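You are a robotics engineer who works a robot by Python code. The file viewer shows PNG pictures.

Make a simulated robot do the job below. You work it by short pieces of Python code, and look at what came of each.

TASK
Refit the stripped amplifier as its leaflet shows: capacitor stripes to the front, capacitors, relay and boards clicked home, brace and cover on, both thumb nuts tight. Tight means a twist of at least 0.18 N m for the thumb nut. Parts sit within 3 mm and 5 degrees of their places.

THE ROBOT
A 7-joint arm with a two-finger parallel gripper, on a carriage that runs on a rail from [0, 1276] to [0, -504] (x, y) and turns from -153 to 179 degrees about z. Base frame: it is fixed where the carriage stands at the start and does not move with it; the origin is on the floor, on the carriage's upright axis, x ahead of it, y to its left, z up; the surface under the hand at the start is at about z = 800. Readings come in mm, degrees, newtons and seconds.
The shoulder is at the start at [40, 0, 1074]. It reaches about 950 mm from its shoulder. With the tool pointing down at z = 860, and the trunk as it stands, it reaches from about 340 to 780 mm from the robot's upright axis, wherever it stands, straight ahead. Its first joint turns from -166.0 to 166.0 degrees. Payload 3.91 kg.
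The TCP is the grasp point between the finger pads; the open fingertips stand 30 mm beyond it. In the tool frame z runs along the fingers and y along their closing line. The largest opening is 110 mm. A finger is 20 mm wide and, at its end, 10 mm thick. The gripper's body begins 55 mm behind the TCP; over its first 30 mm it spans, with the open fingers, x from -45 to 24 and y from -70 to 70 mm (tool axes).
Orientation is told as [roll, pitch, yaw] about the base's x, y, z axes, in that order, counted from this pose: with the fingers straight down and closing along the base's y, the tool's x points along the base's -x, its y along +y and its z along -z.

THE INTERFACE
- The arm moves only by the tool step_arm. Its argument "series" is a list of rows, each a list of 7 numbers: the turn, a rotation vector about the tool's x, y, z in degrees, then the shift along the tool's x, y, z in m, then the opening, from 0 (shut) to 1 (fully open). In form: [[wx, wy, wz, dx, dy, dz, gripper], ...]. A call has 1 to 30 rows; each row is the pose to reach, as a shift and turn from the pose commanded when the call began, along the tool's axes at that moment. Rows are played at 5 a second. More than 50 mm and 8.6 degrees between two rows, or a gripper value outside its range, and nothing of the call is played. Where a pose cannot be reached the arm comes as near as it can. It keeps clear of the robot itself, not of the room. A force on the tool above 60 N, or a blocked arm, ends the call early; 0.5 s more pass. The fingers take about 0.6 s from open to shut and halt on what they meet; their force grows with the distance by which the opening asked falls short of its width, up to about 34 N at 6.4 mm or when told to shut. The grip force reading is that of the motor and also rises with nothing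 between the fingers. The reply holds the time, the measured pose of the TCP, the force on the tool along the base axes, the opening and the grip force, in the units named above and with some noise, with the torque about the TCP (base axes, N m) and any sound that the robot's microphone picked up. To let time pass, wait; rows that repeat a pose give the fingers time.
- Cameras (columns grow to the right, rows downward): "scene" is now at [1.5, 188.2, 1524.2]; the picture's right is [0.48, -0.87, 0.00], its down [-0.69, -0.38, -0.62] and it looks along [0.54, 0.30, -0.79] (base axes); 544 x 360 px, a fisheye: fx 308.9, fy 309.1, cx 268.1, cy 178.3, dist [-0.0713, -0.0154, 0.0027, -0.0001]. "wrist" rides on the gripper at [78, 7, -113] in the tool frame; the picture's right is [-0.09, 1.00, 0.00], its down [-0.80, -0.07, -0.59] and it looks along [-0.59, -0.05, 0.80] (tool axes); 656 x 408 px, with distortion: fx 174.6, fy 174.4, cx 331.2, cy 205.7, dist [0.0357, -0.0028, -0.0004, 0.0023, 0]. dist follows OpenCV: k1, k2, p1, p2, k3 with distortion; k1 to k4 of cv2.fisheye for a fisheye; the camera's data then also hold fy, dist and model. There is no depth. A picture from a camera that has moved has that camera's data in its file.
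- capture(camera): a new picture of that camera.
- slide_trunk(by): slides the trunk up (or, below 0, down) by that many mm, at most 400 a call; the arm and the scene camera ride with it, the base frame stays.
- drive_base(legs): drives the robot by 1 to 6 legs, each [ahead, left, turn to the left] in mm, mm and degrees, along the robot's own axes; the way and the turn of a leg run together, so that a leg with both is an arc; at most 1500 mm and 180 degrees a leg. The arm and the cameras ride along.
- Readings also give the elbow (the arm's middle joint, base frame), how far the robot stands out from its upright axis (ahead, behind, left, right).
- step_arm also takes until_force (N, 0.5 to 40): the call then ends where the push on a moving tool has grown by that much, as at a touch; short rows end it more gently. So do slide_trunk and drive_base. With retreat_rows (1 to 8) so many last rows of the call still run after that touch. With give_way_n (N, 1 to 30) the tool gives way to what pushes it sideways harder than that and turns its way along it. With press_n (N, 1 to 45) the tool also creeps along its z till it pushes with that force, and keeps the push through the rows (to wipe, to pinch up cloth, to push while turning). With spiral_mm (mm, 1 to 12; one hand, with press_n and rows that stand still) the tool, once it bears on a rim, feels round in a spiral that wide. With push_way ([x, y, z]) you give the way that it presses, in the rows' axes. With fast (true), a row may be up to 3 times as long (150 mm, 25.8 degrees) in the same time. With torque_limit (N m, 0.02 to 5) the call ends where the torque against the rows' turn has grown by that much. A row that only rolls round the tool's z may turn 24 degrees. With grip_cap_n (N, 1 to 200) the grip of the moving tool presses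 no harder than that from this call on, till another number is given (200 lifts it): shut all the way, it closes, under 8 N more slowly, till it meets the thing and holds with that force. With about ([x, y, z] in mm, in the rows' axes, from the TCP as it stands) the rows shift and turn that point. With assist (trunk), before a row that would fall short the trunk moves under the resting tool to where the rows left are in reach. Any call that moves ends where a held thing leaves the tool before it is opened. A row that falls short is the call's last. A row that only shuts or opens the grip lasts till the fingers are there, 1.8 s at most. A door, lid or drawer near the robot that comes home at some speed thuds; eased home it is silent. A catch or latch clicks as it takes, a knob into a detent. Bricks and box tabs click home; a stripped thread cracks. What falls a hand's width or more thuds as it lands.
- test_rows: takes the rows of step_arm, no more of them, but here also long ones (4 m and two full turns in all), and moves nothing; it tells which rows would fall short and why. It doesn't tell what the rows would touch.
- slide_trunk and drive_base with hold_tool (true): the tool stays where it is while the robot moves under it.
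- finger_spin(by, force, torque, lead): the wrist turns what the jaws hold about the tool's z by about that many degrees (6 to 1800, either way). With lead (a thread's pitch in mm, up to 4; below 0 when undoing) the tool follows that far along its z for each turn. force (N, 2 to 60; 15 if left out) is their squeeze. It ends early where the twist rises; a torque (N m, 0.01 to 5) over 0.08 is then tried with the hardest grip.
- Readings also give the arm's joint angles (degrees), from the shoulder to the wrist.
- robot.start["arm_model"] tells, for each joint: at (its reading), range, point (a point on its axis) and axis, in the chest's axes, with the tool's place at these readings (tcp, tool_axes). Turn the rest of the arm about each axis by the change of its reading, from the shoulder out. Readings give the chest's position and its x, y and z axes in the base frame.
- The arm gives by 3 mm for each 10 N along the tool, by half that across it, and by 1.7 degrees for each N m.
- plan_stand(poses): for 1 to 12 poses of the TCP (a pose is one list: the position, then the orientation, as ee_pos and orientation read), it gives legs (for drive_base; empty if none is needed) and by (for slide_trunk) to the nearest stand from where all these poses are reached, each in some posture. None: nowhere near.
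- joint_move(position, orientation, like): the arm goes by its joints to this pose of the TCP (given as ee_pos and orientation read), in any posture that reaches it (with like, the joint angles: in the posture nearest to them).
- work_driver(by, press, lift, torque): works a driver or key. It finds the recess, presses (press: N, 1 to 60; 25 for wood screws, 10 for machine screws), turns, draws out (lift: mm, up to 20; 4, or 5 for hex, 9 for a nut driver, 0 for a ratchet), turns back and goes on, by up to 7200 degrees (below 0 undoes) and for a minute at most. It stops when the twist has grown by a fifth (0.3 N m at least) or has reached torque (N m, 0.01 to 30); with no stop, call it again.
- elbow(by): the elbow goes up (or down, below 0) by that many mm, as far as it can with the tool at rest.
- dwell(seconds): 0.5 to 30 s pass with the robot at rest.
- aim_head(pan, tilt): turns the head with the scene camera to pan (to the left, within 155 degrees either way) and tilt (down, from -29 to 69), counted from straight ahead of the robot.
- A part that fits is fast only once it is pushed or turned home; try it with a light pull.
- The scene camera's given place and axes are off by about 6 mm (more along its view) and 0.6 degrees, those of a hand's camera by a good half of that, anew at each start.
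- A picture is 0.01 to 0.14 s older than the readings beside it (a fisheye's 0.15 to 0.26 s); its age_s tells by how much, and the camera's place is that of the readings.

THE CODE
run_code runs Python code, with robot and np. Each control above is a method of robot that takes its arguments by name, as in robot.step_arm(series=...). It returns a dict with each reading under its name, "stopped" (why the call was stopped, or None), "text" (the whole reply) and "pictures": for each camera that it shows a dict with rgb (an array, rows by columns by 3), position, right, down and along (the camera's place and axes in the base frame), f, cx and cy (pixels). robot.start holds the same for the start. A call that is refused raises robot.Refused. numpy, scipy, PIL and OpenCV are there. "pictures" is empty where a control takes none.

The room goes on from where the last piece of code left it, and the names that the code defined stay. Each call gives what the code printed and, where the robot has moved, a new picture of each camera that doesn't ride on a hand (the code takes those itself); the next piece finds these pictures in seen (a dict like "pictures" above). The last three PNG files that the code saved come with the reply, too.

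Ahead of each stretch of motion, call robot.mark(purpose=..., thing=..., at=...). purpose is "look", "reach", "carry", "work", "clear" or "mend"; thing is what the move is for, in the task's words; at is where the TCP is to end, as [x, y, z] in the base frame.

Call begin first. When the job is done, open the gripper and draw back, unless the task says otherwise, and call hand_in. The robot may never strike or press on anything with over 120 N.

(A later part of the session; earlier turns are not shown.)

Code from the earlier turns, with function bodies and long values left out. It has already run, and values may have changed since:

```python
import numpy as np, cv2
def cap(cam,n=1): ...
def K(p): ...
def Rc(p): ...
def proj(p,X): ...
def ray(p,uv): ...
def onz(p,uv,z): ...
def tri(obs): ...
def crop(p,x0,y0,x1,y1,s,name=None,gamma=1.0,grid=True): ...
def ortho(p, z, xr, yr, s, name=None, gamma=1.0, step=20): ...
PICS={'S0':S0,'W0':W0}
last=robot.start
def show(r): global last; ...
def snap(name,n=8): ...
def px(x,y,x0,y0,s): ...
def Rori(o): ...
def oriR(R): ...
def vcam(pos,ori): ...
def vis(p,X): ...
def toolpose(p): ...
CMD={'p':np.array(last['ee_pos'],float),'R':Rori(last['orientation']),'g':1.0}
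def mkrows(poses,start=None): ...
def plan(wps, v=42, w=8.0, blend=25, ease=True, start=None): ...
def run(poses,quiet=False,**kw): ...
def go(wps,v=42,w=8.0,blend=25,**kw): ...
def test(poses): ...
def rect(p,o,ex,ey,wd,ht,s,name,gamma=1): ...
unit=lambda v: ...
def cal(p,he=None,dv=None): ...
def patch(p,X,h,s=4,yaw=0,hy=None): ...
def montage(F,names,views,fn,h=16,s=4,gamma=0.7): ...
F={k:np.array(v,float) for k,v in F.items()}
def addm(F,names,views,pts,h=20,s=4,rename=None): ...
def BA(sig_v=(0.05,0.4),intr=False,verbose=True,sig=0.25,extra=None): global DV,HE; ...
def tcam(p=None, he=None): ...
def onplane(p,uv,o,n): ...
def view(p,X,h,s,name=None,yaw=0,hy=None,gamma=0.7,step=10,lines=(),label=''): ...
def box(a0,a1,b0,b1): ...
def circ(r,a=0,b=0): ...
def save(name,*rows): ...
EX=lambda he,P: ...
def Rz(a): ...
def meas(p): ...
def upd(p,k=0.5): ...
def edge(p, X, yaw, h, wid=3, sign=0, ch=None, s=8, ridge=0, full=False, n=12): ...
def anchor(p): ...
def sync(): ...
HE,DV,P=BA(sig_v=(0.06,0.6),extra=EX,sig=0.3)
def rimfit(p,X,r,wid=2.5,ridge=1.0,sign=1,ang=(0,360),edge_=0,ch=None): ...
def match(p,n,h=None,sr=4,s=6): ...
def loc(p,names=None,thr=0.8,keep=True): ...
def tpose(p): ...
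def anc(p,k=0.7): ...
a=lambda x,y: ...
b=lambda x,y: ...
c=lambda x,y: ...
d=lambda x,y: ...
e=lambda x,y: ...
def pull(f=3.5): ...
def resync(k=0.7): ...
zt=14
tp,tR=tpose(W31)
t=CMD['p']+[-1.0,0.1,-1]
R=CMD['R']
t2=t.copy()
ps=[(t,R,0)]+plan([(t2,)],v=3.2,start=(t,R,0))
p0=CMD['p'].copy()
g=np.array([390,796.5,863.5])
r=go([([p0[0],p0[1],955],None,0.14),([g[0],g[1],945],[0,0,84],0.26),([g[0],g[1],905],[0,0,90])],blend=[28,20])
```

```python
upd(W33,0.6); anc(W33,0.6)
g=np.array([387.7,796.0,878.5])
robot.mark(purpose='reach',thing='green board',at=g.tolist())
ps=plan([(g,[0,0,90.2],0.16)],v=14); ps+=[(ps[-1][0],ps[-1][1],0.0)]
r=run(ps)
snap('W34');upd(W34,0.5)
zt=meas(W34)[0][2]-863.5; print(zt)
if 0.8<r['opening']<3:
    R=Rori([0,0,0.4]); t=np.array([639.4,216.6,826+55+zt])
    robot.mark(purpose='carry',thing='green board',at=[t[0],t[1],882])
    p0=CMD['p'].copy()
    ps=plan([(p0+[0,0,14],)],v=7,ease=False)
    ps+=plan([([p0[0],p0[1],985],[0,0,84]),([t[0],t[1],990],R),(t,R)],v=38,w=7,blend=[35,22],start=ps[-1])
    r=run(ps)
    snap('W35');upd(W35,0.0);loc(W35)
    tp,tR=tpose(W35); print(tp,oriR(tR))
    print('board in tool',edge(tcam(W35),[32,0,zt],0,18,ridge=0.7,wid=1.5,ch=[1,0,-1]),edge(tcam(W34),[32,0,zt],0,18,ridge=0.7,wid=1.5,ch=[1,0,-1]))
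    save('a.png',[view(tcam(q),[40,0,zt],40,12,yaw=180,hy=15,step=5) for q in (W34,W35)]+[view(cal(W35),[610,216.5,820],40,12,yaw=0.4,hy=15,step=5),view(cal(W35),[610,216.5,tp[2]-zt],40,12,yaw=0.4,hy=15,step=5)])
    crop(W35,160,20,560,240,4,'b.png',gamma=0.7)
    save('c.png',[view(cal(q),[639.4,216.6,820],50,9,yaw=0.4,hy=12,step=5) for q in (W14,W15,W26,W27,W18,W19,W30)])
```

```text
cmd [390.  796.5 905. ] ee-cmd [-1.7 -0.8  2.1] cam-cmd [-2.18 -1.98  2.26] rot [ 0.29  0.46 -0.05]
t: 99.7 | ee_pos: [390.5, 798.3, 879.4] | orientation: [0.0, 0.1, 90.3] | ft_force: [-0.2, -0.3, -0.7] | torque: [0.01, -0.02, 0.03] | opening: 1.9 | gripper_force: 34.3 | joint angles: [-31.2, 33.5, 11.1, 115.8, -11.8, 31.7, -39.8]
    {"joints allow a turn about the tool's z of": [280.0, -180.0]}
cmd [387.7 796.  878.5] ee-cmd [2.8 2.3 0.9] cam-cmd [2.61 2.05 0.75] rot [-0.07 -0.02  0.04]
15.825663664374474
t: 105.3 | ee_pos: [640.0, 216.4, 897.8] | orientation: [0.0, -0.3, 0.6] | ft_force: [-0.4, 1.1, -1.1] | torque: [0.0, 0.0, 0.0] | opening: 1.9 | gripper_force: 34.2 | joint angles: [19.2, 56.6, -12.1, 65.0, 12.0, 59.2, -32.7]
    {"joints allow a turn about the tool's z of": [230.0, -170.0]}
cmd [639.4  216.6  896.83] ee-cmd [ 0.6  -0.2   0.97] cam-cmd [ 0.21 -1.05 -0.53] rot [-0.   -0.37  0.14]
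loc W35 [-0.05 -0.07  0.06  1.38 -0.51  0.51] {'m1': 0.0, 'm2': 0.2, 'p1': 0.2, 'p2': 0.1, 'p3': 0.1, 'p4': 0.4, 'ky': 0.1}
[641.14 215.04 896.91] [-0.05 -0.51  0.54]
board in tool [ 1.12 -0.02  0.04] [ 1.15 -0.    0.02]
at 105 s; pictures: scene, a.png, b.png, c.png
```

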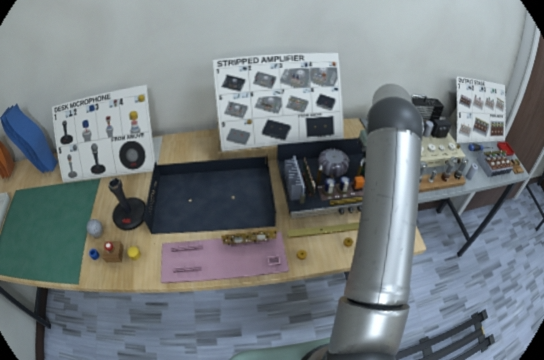

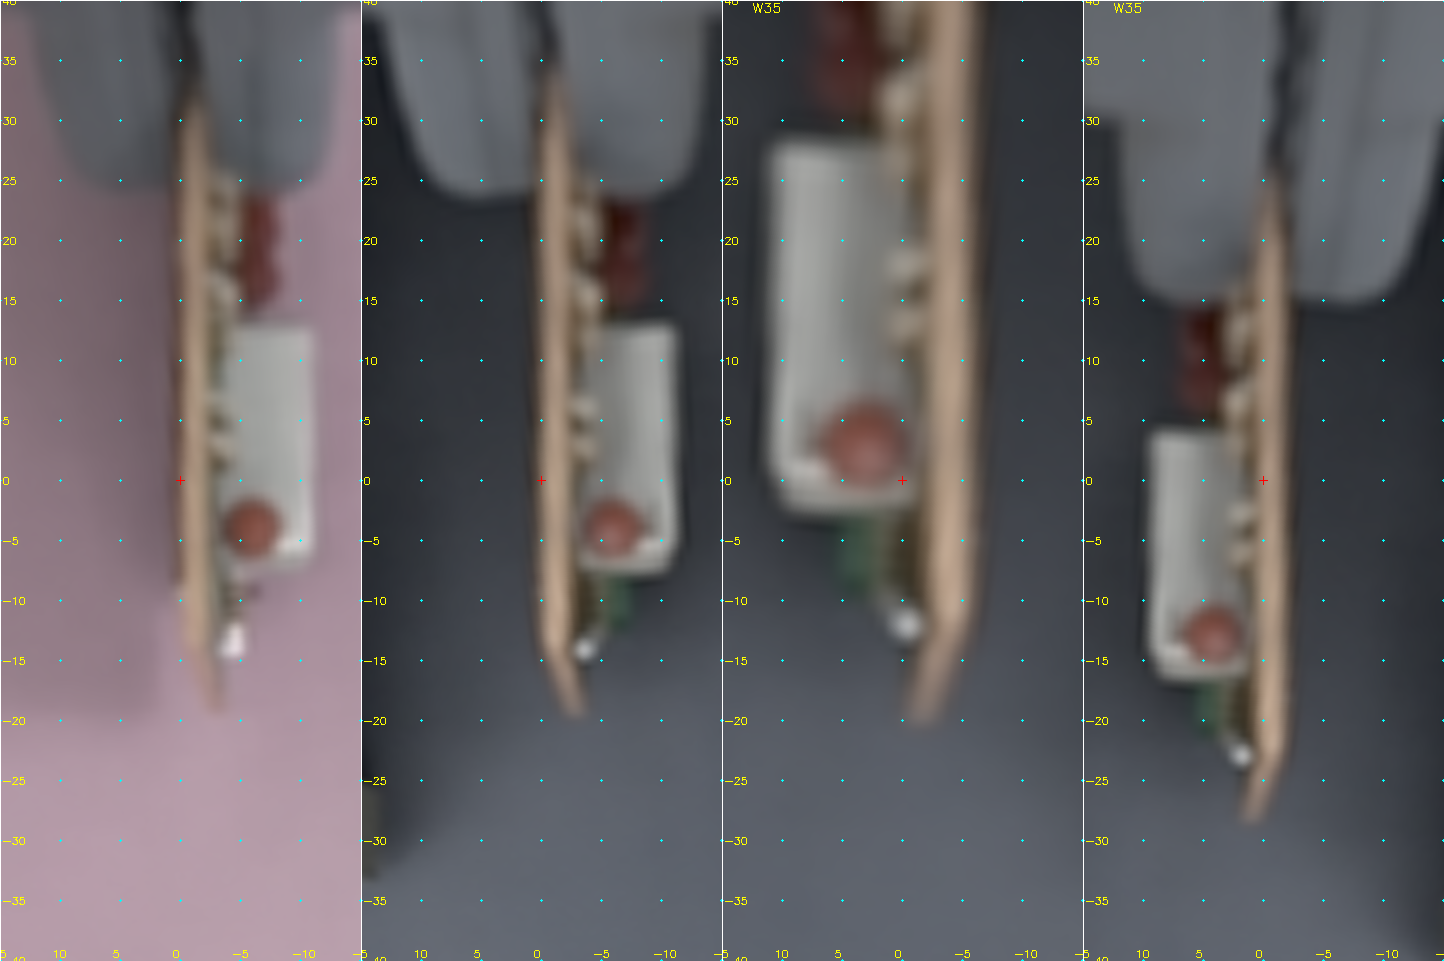

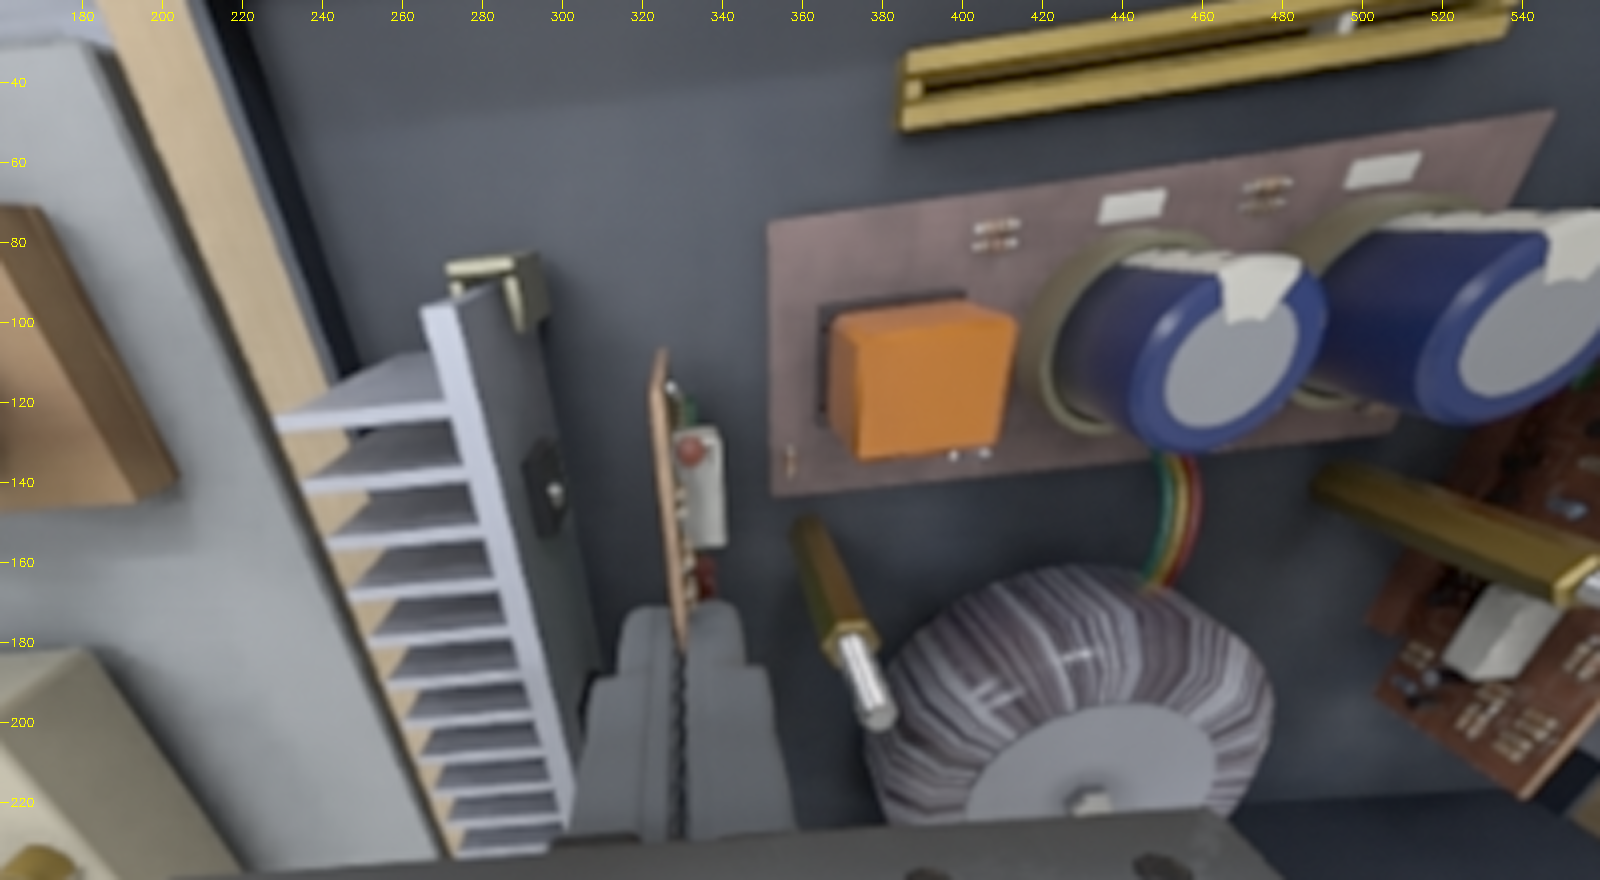

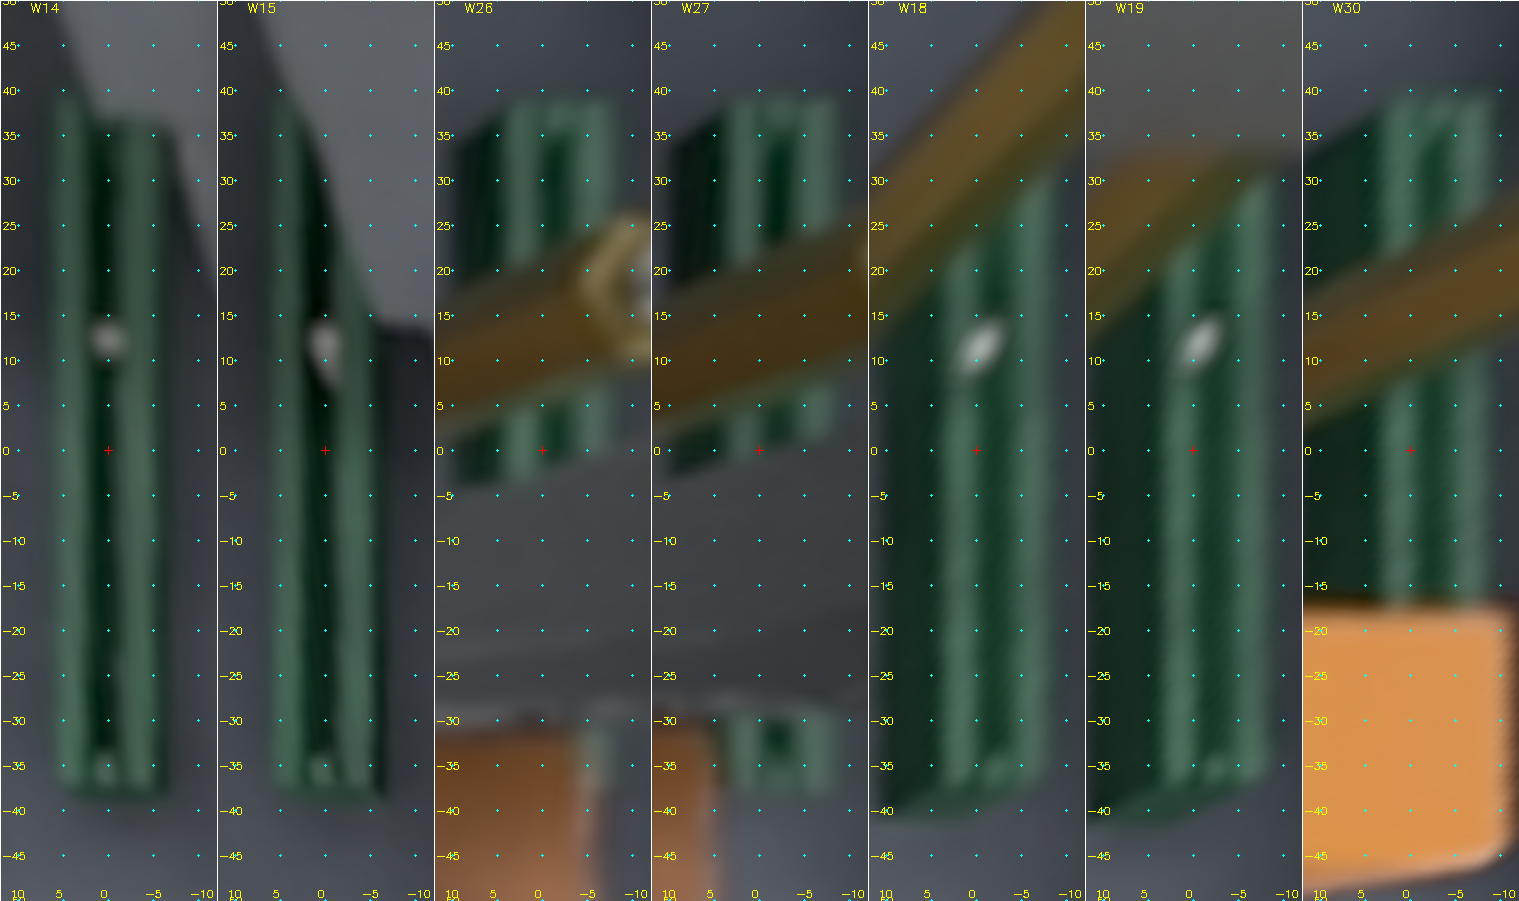

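```python
def correct(p,Rt,pt_tool,target,dz):
    tp,tR=tpose(p); Rn=Rt@tR.T@CMD['R']; d=np.array(target,float)-Rt@np.array(pt_tool,float)-tp; d[2]=dz
    print('correction',d); return CMD['p']+d,Rn
t,R=correct(W35,Rori([0,0,0.4]),[1.6,0.8,70.8],[639.3,216.35,0],-1.5)
t2=t.copy(); t2[2]=876.3
robot.mark(purpose='work',thing='green board',at=[t[0],t[1],883])
ps=[(t,R,0)]+plan([(t2,)],v=3.2,start=(t,R,0))
r=run(ps,until_force=22)
if r.get('heard') and not r['stopped']: r=pull(3.5)
snap('W36');loc(W36);print(tpose(W36)[0],oriR(tpose(W36)[1]))
save('a.png',[view(tcam(q),[40,0,zt],40,12,yaw=180,hy=15,step=5) for q in (W35,W36)])
save('b.png',*[[view(cal(q),[551.6,318,822],10,10,yaw=0.4,hy=62,step=5)] for q in (W10,W18,W19,W26,W27)])
```

```text
correction [-0.23  0.52 -1.5 ]
t: 107.3 | ee_pos: [639.7, 215.1, 882.6] | orientation: [0.0, 0.1, 0.2] | ft_force: [0.2, -2.4, 11.6] | torque: [0.02, -0.01, -0.01] | opening: 1.9 | gripper_force: 34.4 | joint angles: [19.1, 58.0, -12.2, 64.7, 12.0, 58.5, -32.1]
    {"joints allow a turn about the tool's z of": [230.0, -170.0], 'heard': 'snap'}
t: 108.0 | ee_pos: [639.7, 215.1, 882.6] | orientation: [0.1, 0.1, 0.2] | ft_force: [2.7, -2.5, -0.2] | torque: [-0.1, -0.13, 0.04] | opening: 1.9 | gripper_force: 33.4 | joint angles: [19.1, 57.8, -12.1, 64.9, 12.0, 58.5, -32.2]
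    {'mean force': [2.01, -2.56, -0.24], "joints allow a turn about the tool's z of": [230.0, -170.0]}
loc W36 [ 0.03 -0.01  0.08  0.42  0.37  0.68] {'m1': 0.1, 'm2': 0.1, 'p1': 0.1, 'p2': 0.3, 'p3': 0.3, 'p4': 0.0, 'ky': 0.3}
[640.8  215.23 882.55] [-0.05  0.02  0.2 ]
at 108 s; pictures: scene, a.png, b.png
```

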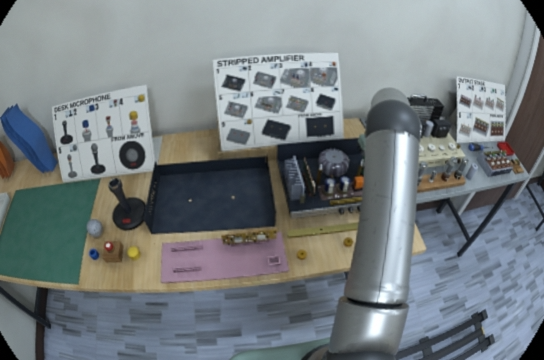

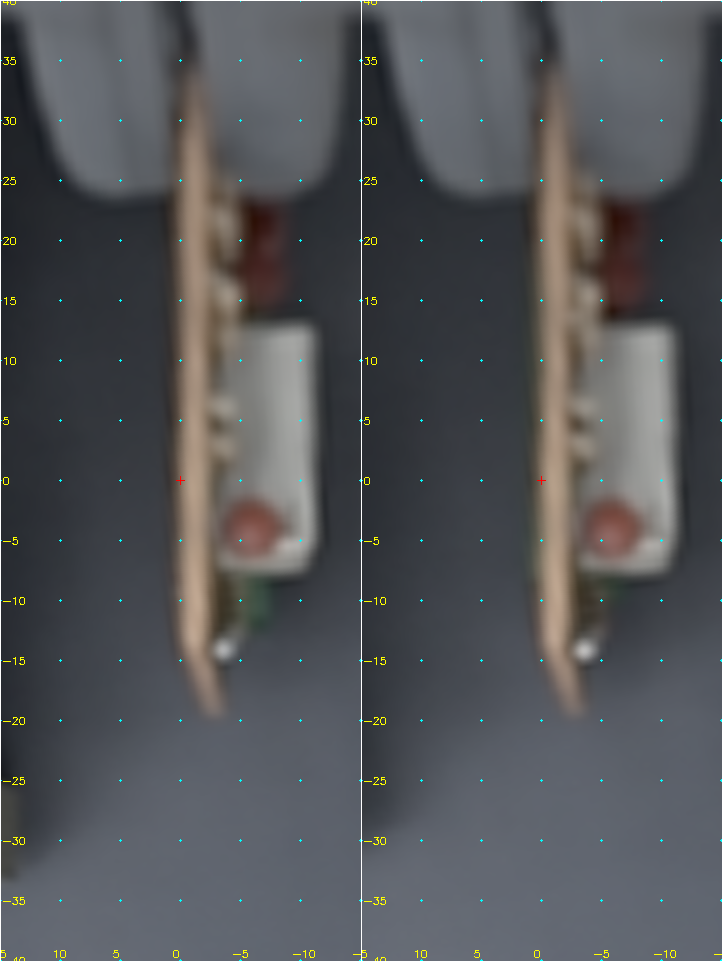

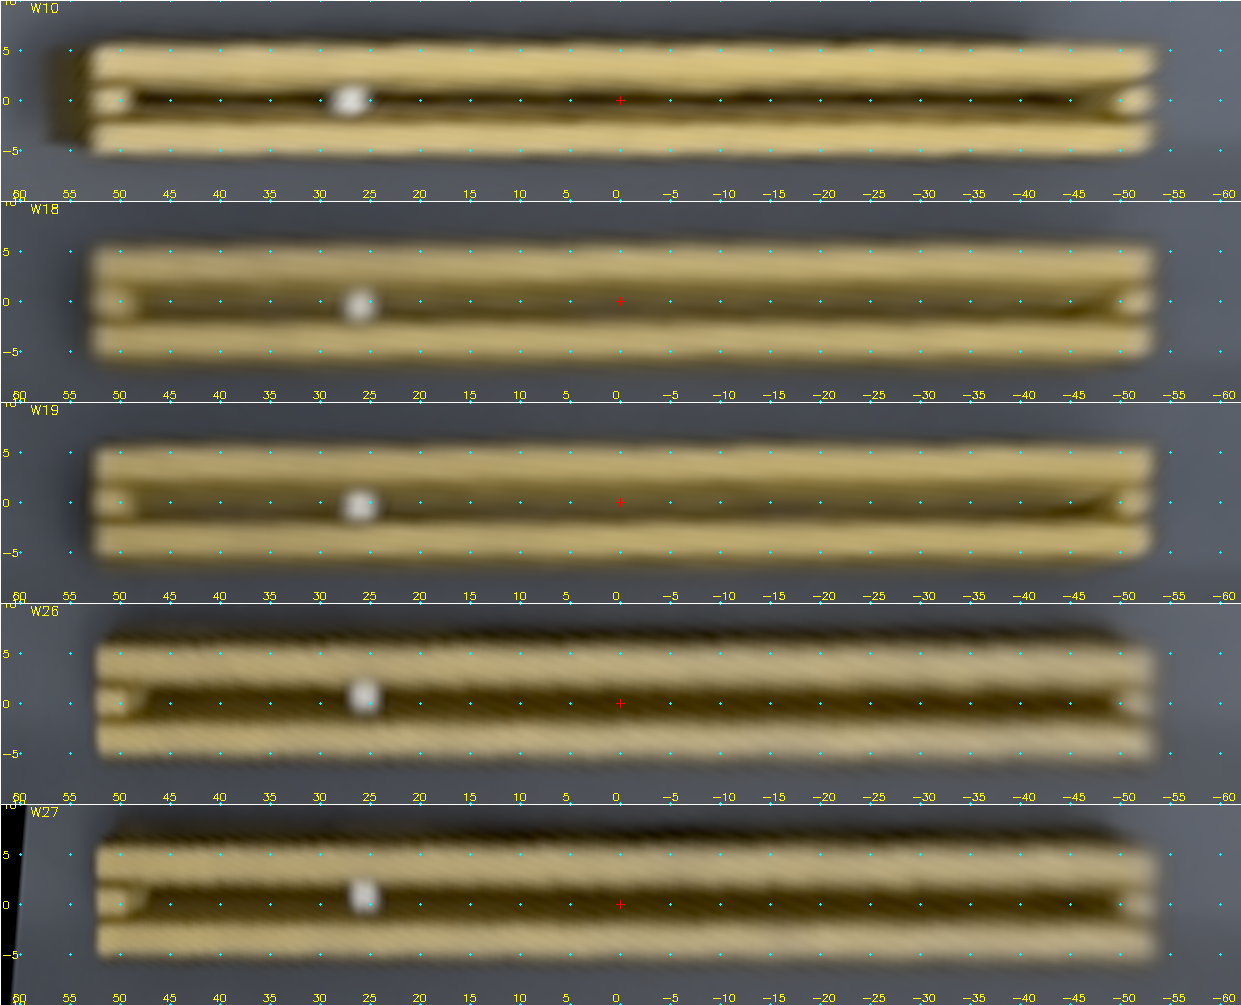

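```python
z0=last['ee_pos'][2]
r=run([(CMD['p']+[0,0,1.6],CMD['R'],0)]*3)
if r['mean force'][2]<-1.8 and r['ee_pos'][2]-z0<0.9:
    p0=CMD['p'].copy()
    robot.mark(purpose='clear',thing='green board',at=[p0[0],p0[1],950])
    run([(p0-[-0.5,0.5,1.5],CMD['R'],0.14)]); resync(); p0=CMD['p'].copy()
    g=np.array([455,621,863.5])
    robot.mark(purpose='reach',thing='yellow board',at=[g[0],g[1],878])
    r=go([([p0[0],p0[1],965],None,0.14),([g[0],g[1],950],[0,0,-84],0.26),([g[0],g[1],905],[0,0,-90])],blend=[25,22])
    snap('W37');upd(W37,0.0);loc(W37)
    save('a.png',[view(cal(W37),g,80,7,yaw=-90,hy=25,step=5,lines=[box(-73,73,-.8,.8)])])
    crop(W37,160,20,560,240,4,'b.png',gamma=0.7)
    print(edge(cal(W37),g,-90,60,ridge=0.7,wid=2.5,ch=[1,0,-1]))
```

```text
t: 108.7 | ee_pos: [639.7, 215.1, 882.6] | orientation: [0.1, 0.1, 0.2] | ft_force: [2.9, -2.3, -4.5] | torque: [-0.09, -0.16, 0.03] | opening: 1.9 | gripper_force: 33.9 | joint angles: [19.1, 57.8, -12.1, 65.0, 12.0, 58.4, -32.2]
    {'mean force': [2.66, -3.37, -4.2], "joints allow a turn about the tool's z of": [230.0, -170.0]}
t: 109.5 | ee_pos: [640.1, 215.3, 883.3] | orientation: [0.0, 0.4, 0.2] | ft_force: [0.1, -0.4, -0.3] | torque: [0.04, 0.0, 0.04] | opening: 15.7 | gripper_force: 0.1 | joint angles: [19.1, 58.0, -12.2, 64.4, 11.8, 59.0, -32.0]
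    {"joints allow a turn about the tool's z of": [230.0, -170.0]}
t: 113.2 | ee_pos: [454.4, 622.2, 907.7] | orientation: [0.1, -0.2, -90.0] | ft_force: [0.2, 0.5, -0.2] | torque: [0.01, 0.02, 0.03] | opening: 27.7 | gripper_force: 0.0 | joint angles: [-42.6, 30.7, -31.3, 120.7, 26.9, 35.3, 82.5]
    {"joints allow a turn about the tool's z of": [120.0, -330.0]}
cmd [455. 621. 905.] ee-cmd [-0.6  1.2  2.7] cam-cmd [-0.47  1.68  0.77] rot [-0.21 -0.16 -0.07]
no marks
[0.36 0.19 0.13]
at 113 s; pictures: scene, a.png, b.png
```

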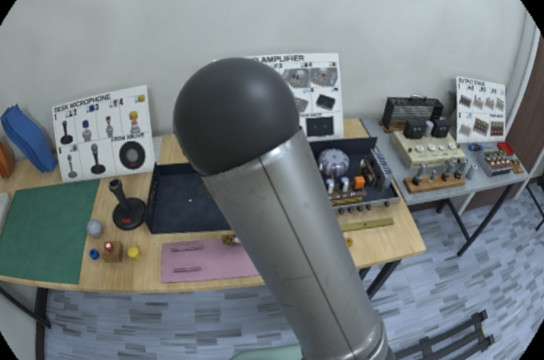

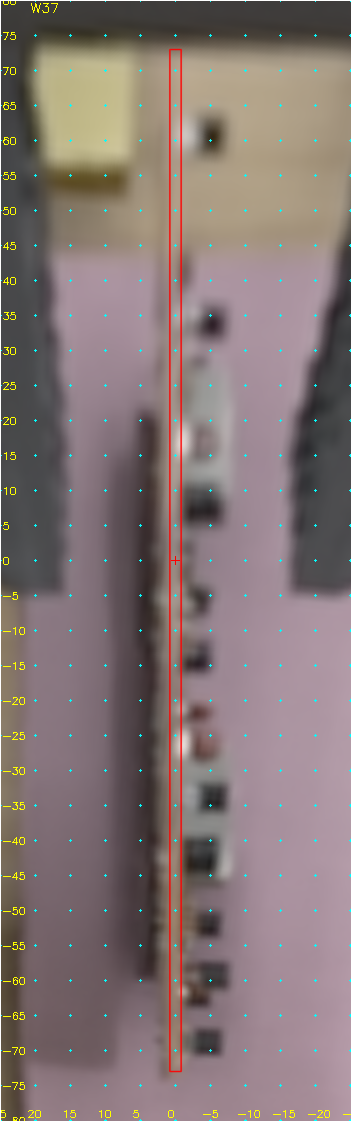

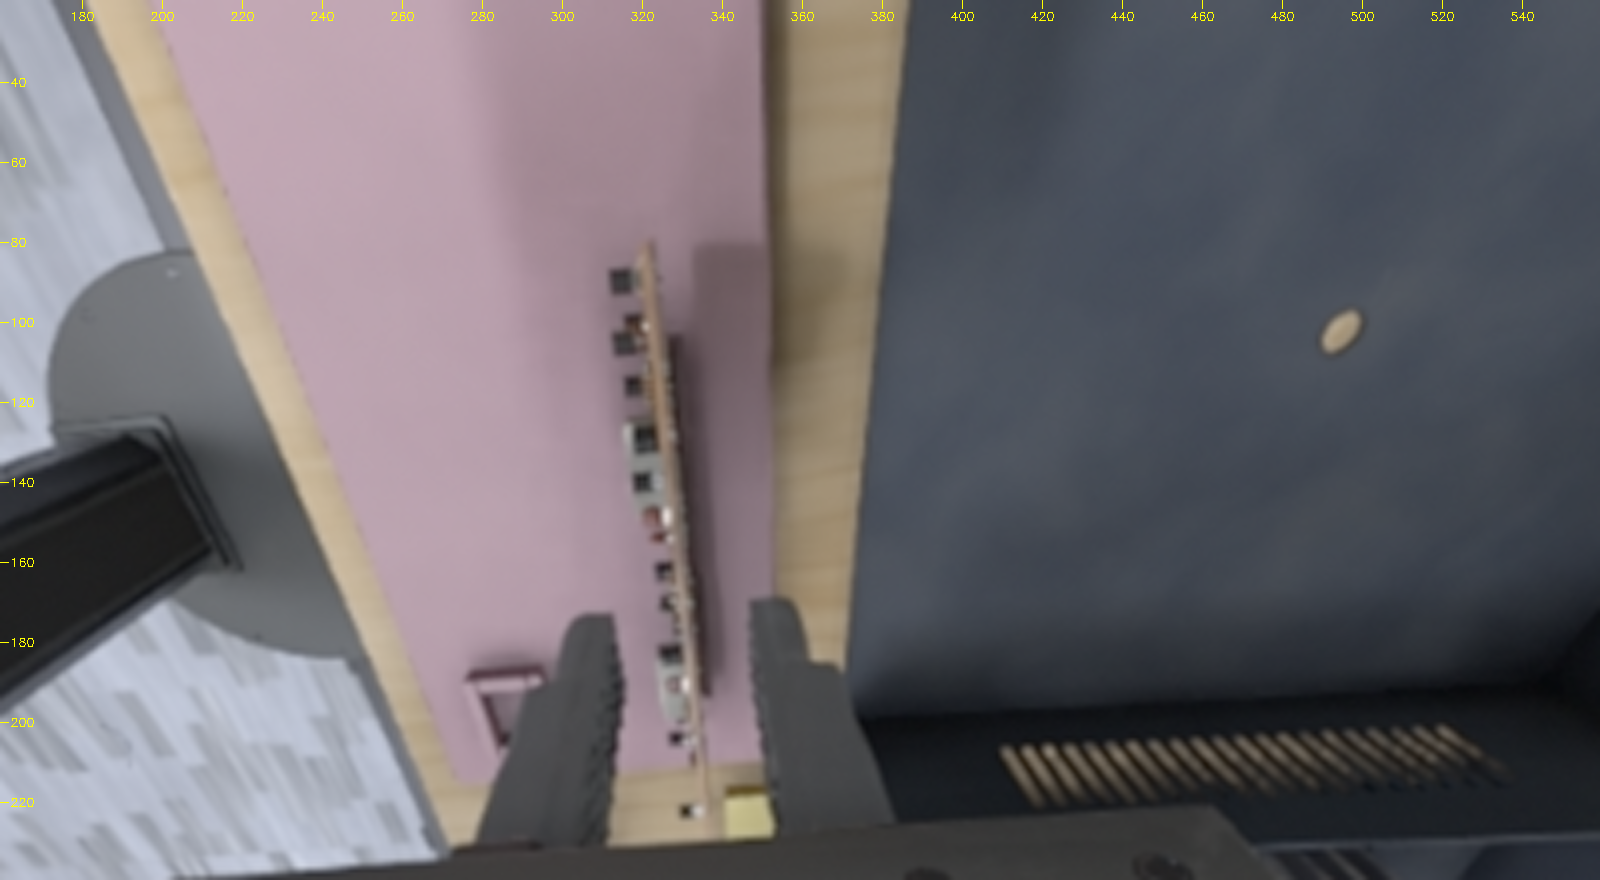

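```python
upd(W37,0.5)
g=np.array([454.7,623.5,878.0])
robot.mark(purpose='reach',thing='yellow board',at=g.tolist())
ps=plan([(g,[0,0,-89.9],0.16)],v=14); ps+=[(ps[-1][0],ps[-1][1],0.0)]
r=run(ps)
snap('W38');upd(W38,0.5)
zt=meas(W38)[0][2]-863.5; print(zt)
if 0.8<r['opening']<3:
    R=Rori([0,0,-89.6]); t=np.array([551.1,319.2,828+55+zt])
    robot.mark(purpose='carry',thing='yellow board',at=[t[0],t[1],882])
    p0=CMD['p'].copy()
    ps=plan([(p0+[0,0,14],)],v=7,ease=False)
    ps+=plan([([p0[0],p0[1],950],),([535,t[1],950],R),([t[0],t[1],915],R),(t,R)],v=36,w=7,blend=[28,20,8],start=ps[-1])
    r=run(ps)
    snap('W39');upd(W39,0.0);loc(W39)
    tp,tR=tpose(W39); print(tp,oriR(tR))
    print('board in tool',edge(tcam(W39),[42,0,zt],0,28,ridge=0.7,wid=1.5,ch=[1,0,-1]),edge(tcam(W38),[42,0,zt],0,28,ridge=0.7,wid=1.5,ch=[1,0,-1]))
    save('a.png',[view(tcam(q),[45,0,zt],40,12,yaw=180,hy=15,step=5) for q in (W38,W39)]+[view(cal(W39),[551.3,360,822],40,12,yaw=-89.6,hy=15,step=5),view(cal(W39),[551.3,360,tp[2]-zt],40,12,yaw=-89.6,hy=15,step=5)])
    crop(W39,160,20,560,240,4,'b.png',gamma=0.7)
```

```text
cmd [455. 621. 905.] ee-cmd [-0.6  1.2  2.7] cam-cmd [-0.47  1.68  0.77] rot [-0.21 -0.16 -0.07]
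t: 114.5 | ee_pos: [455.6, 622.9, 877.3] | orientation: [0.1, 0.3, -90.0] | ft_force: [-0.9, 0.5, -0.2] | torque: [-0.04, -0.01, 0.05] | opening: 1.6 | gripper_force: 33.8 | joint angles: [-39.6, 34.0, -27.9, 120.8, 30.2, 31.7, 79.6]
    {"joints allow a turn about the tool's z of": [120.0, -330.0]}
cmd [454.7 623.5 878. ] ee-cmd [ 0.9 -0.6 -0.7] cam-cmd [ 1.38  0.02 -0.11] rot [ 0.26 -0.14 -0.08]
14.095683378541025
t: 118.1 | ee_pos: [551.6, 321.6, 895.5] | orientation: [0.1, 0.1, -89.5] | ft_force: [-0.2, 0.4, -1.1] | torque: [0.0, -0.03, 0.02] | opening: 1.6 | gripper_force: 34.3 | joint angles: [-2.8, 44.1, -31.0, 97.9, 29.7, 46.3, 47.4]
    {"joints allow a turn about the tool's z of": [150.0, -290.0]}
cmd [551.1 319.2 897.1] ee-cmd [ 0.5  2.4 -1.6] cam-cmd [-0.46  2.52 -1.86] rot [ 0.07 -0.1   0.05]
loc W39 [-0.06 -0.11  0.05  0.38 -1.52 -0.43] {'m1': 0.2, 'm2': 0.2, 'p1': 0.1, 'p3': 0.0, 'p4': 0.1, 'ky': 0.9, 'sp2': 0.3, 'bh1': 0.4, 'n1': 0.2}
[551.3  320.08 894.88] [  0.2   -0.03 -89.55]
board in tool [ 0.06 -0.24  0.08] [-0.02 -0.47  0.07]
at 118 s; pictures: scene, a.png, b.png
```

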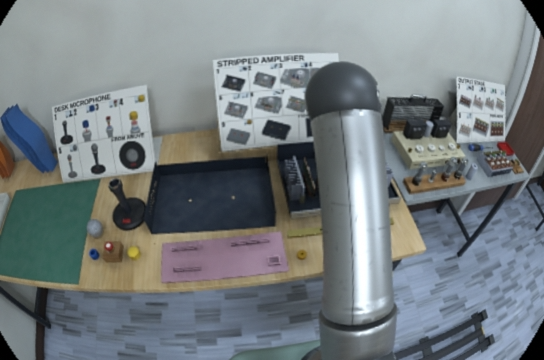

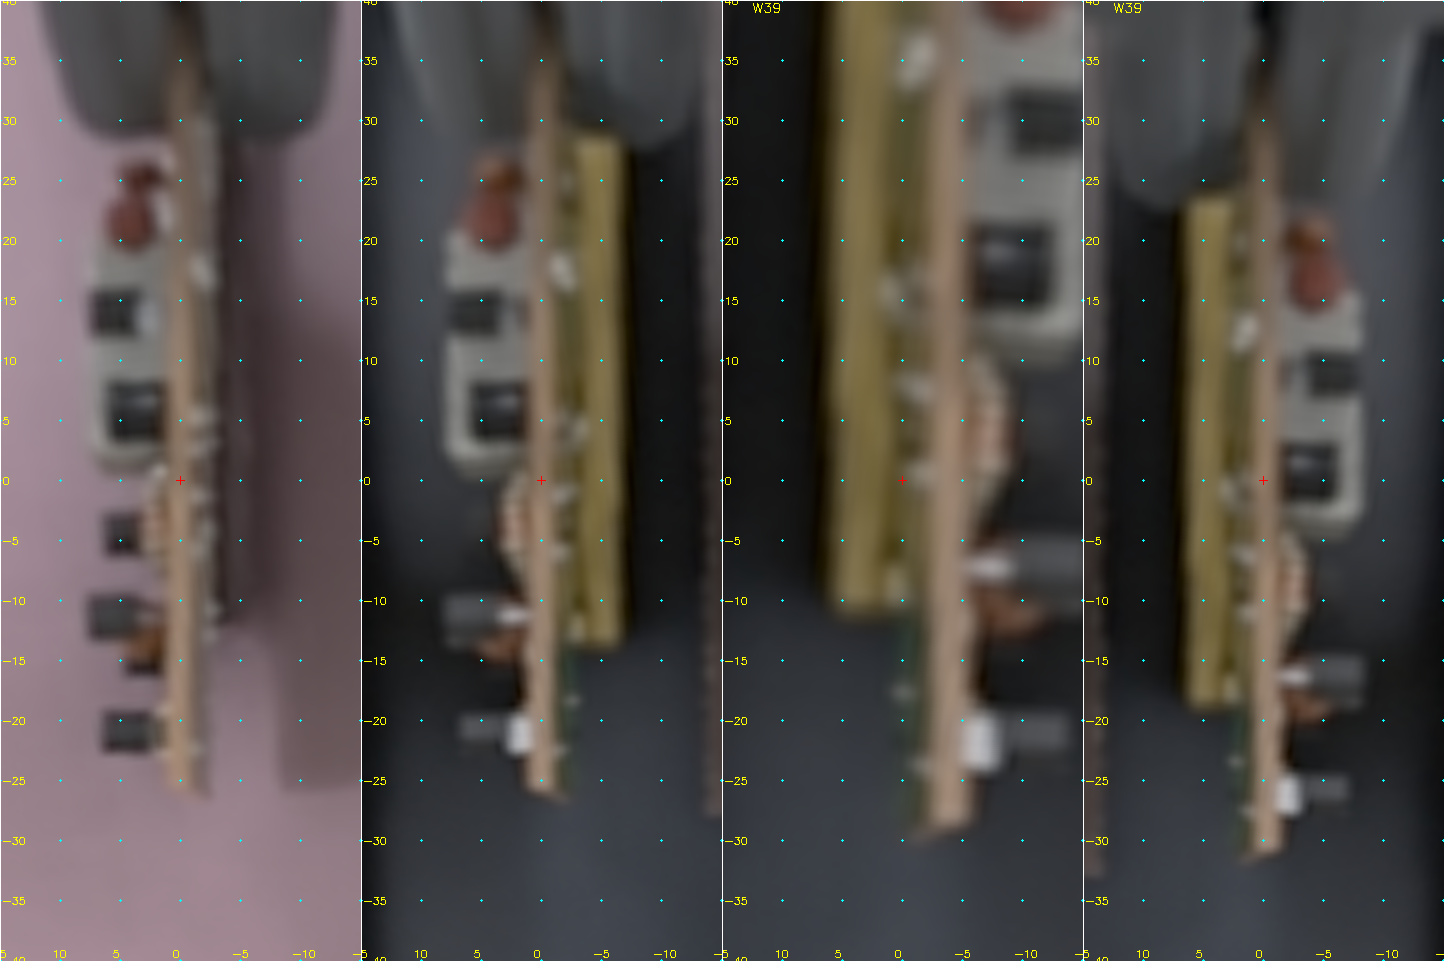

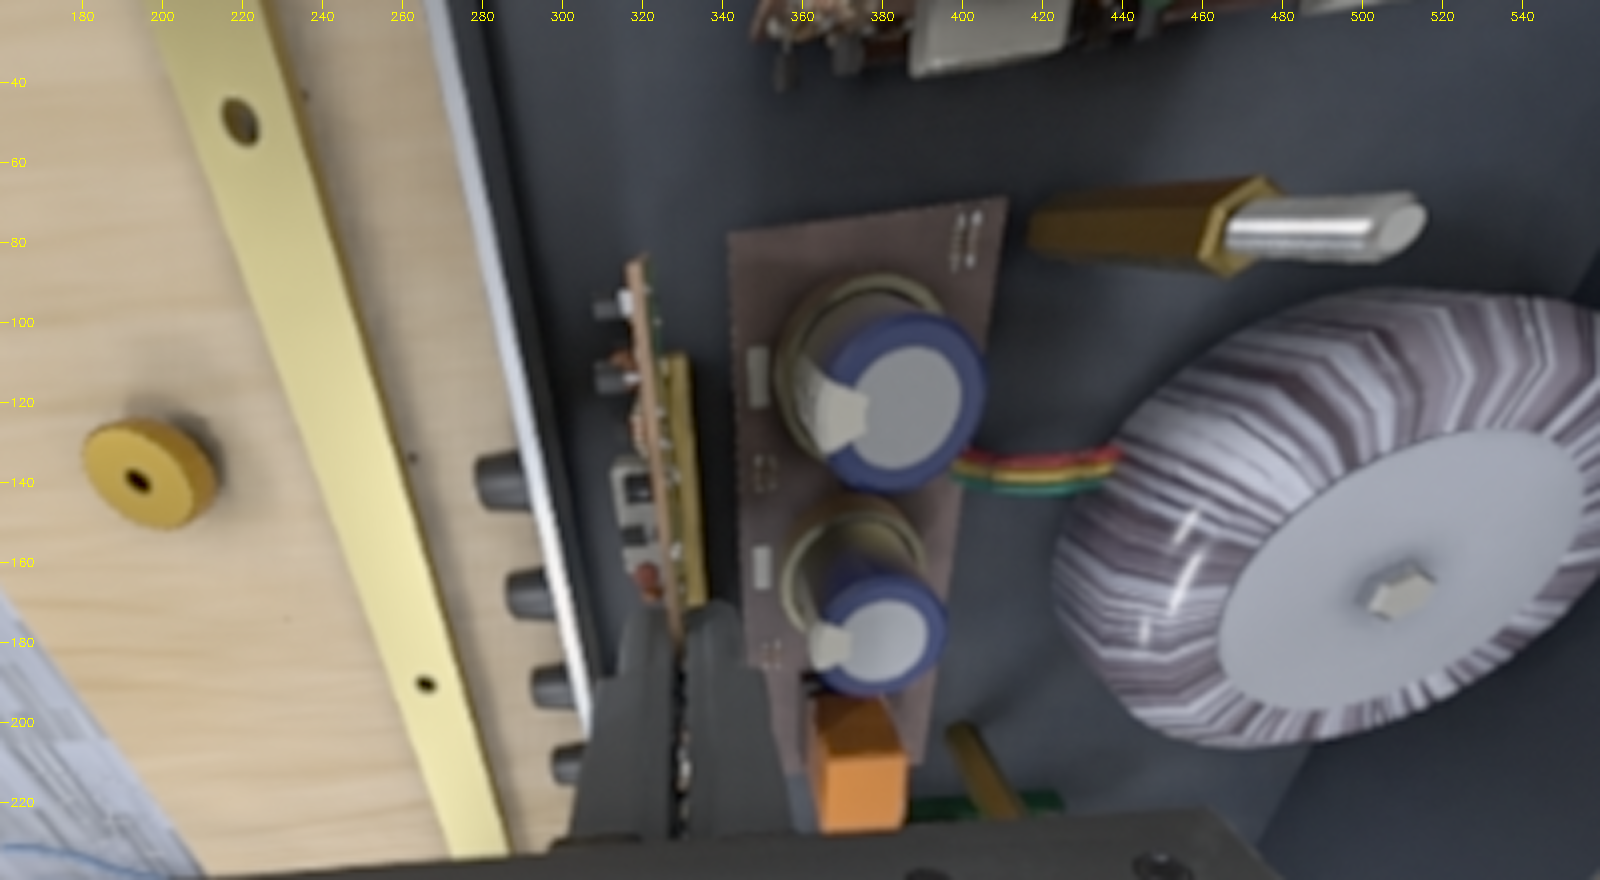

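```python
t,R=correct(W39,Rori([0,0,-89.7]),[-2.2,0.1,69],[551.5,318.0,0],-1.5)
t2=t.copy(); t2[2]=876.5
robot.mark(purpose='work',thing='yellow board',at=[t[0],t[1],882])
ps=[(t,R,0)]+plan([(t2,)],v=3.2,start=(t,R,0))
r=run(ps,until_force=22)
if r.get('heard') and not r['stopped']: r=pull(3.5)
snap('W40');loc(W40);print(tpose(W40)[0],oriR(tpose(W40)[1]))
save('a.png',[view(tcam(q),[45,0,zt],40,12,yaw=180,hy=15,step=5) for q in (W39,W40)])
crop(W40,0,0,656,408,2,'b.png',gamma=0.7)
```

```text
correction [ 0.09  0.12 -1.5 ]
t: 120.2 | ee_pos: [552.1, 320.9, 882.7] | orientation: [0.0, 0.2, -89.6] | ft_force: [0.8, 0.5, 14.2] | torque: [0.11, -0.01, -0.01] | opening: 1.6 | gripper_force: 34.1 | joint angles: [-2.0, 45.6, -30.1, 97.7, 30.6, 45.3, 46.9]
    {"joints allow a turn about the tool's z of": [150.0, -290.0], 'heard': 'snap'}
t: 120.9 | ee_pos: [552.1, 320.9, 882.7] | orientation: [-0.1, 0.2, -89.6] | ft_force: [4.3, -0.5, -5.4] | torque: [0.05, -0.15, -0.04] | opening: 1.6 | gripper_force: 34.0 | joint angles: [-2.1, 45.4, -30.2, 97.8, 30.4, 45.3, 46.9]
    {'mean force': [3.45, -0.68, -4.14], "joints allow a turn about the tool's z of": [150.0, -290.0]}
loc W40 [-0.03  0.    0.06 -1.2  -0.5  -0.73] {'m1': 0.1, 'm2': 0.4, 'p1': 0.2, 'p3': 0.0, 'p4': 0.5, 'sp2': 0.4, 'bh1': 0.5, 'n1': 0.1, 'bh2': 0.5}
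[551.5  319.52 881.04] [ -0.07   0.17 -89.75]
at 121 s; pictures: scene, a.png, b.png
```

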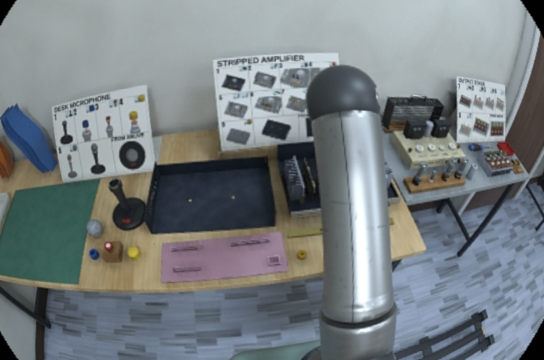

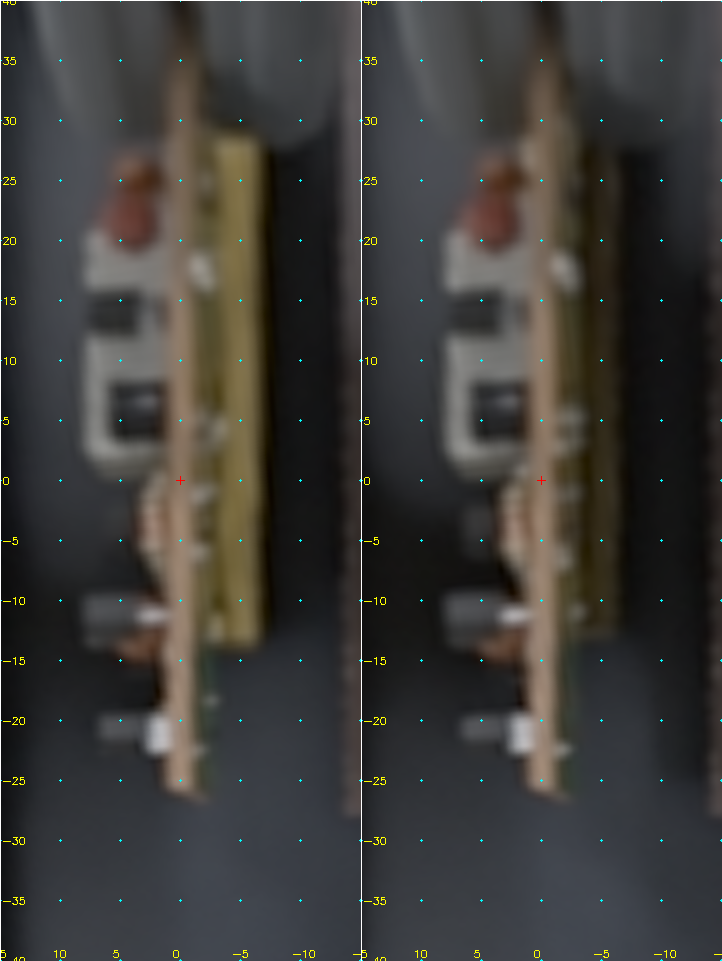

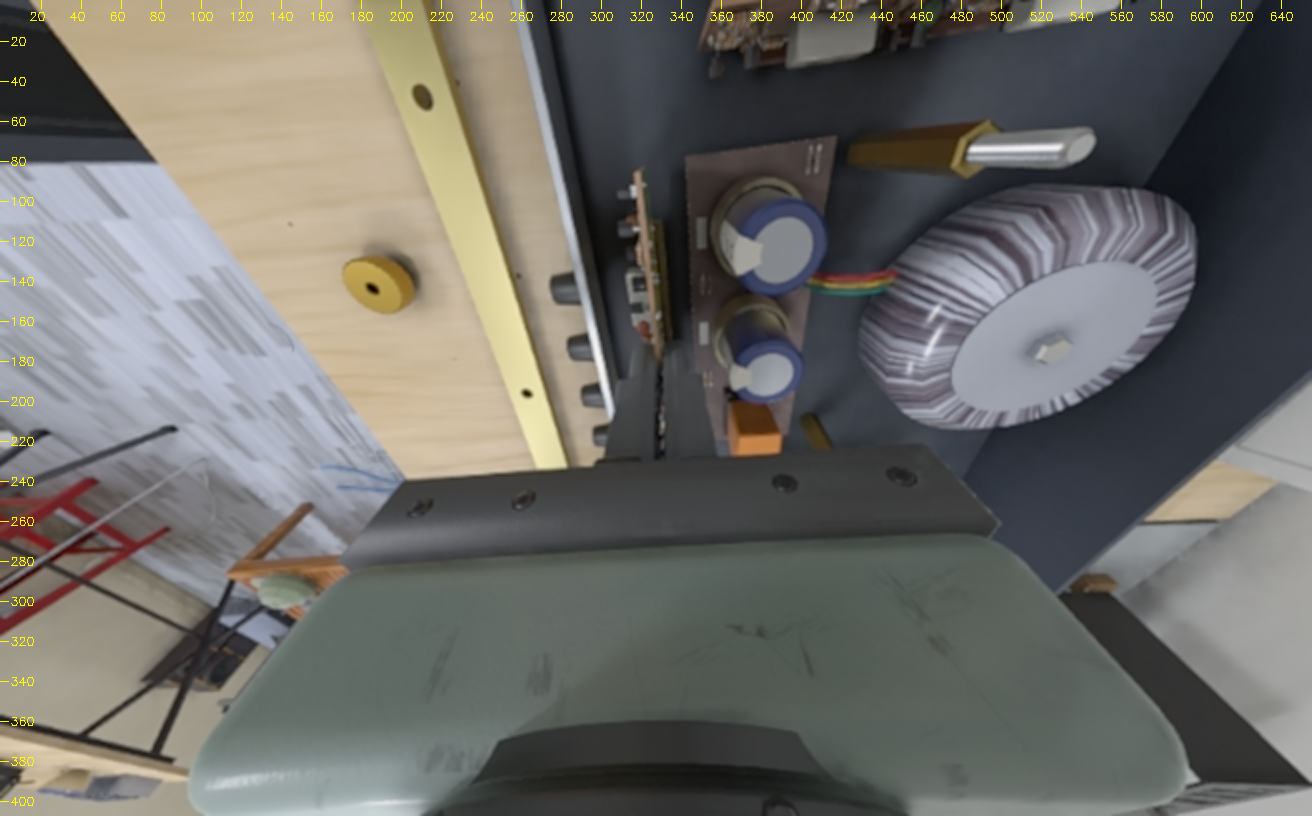

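```python
HE,DV2,P=BA(sig_v=(0.08,0.7),extra=EX,sig=0.3,verbose=False);F.update(P);DV.update(DV2); print(tcam()['position'])
for n in ('bh1','bh2','s1','s2','m1','m2','n1','n2'): print(n,F[n])
save('a.png',[view(cal(PICS[v]),F['s1'],7,12,step=5,lines=[circ(2.2)]) for v in ('W22','W23','W39','W40','W30','W31','W32','W10')],
 [view(cal(PICS[v]),F['s2'],7,12,step=5,lines=[circ(2.2)]) for v in ('W35','W36','W14','W10','W30','W31','W32','W1')],
 [view(cal(PICS[v]),F['bh1'],7,12,step=5,lines=[circ(3.5)]) for v in ('W22','W23','W39','W40','W4','W2','W1','W26')],
 [view(cal(PICS[v]),F['bh2'],7,12,step=5,lines=[circ(3.5)]) for v in ('W22','W23','W39','W40','W26','W27','W1','W2')])
```

```text
cost 87.84281420066725 he [-0.12 -0.09  0.29  1.41  0.74  4.48] sd [0.09 0.06 0.07 0.29 0.52 0.61]
[  74.63    8.12 -109.84]
bh1 [468.75 417.54 808.6 ]
bh2 [464.01 282.43 808.5 ]
s1 [637.71 386.18 903.61]
s2 [637.82 250.34 904.77]
m1 [573.95 363.89 816.15]
m2 [574.24 316.01 816.1 ]
n1 [413.53 352.49 816.22]
n2 [397.96 489.08 816.3 ]
at 121 s; pictures: a.png
```

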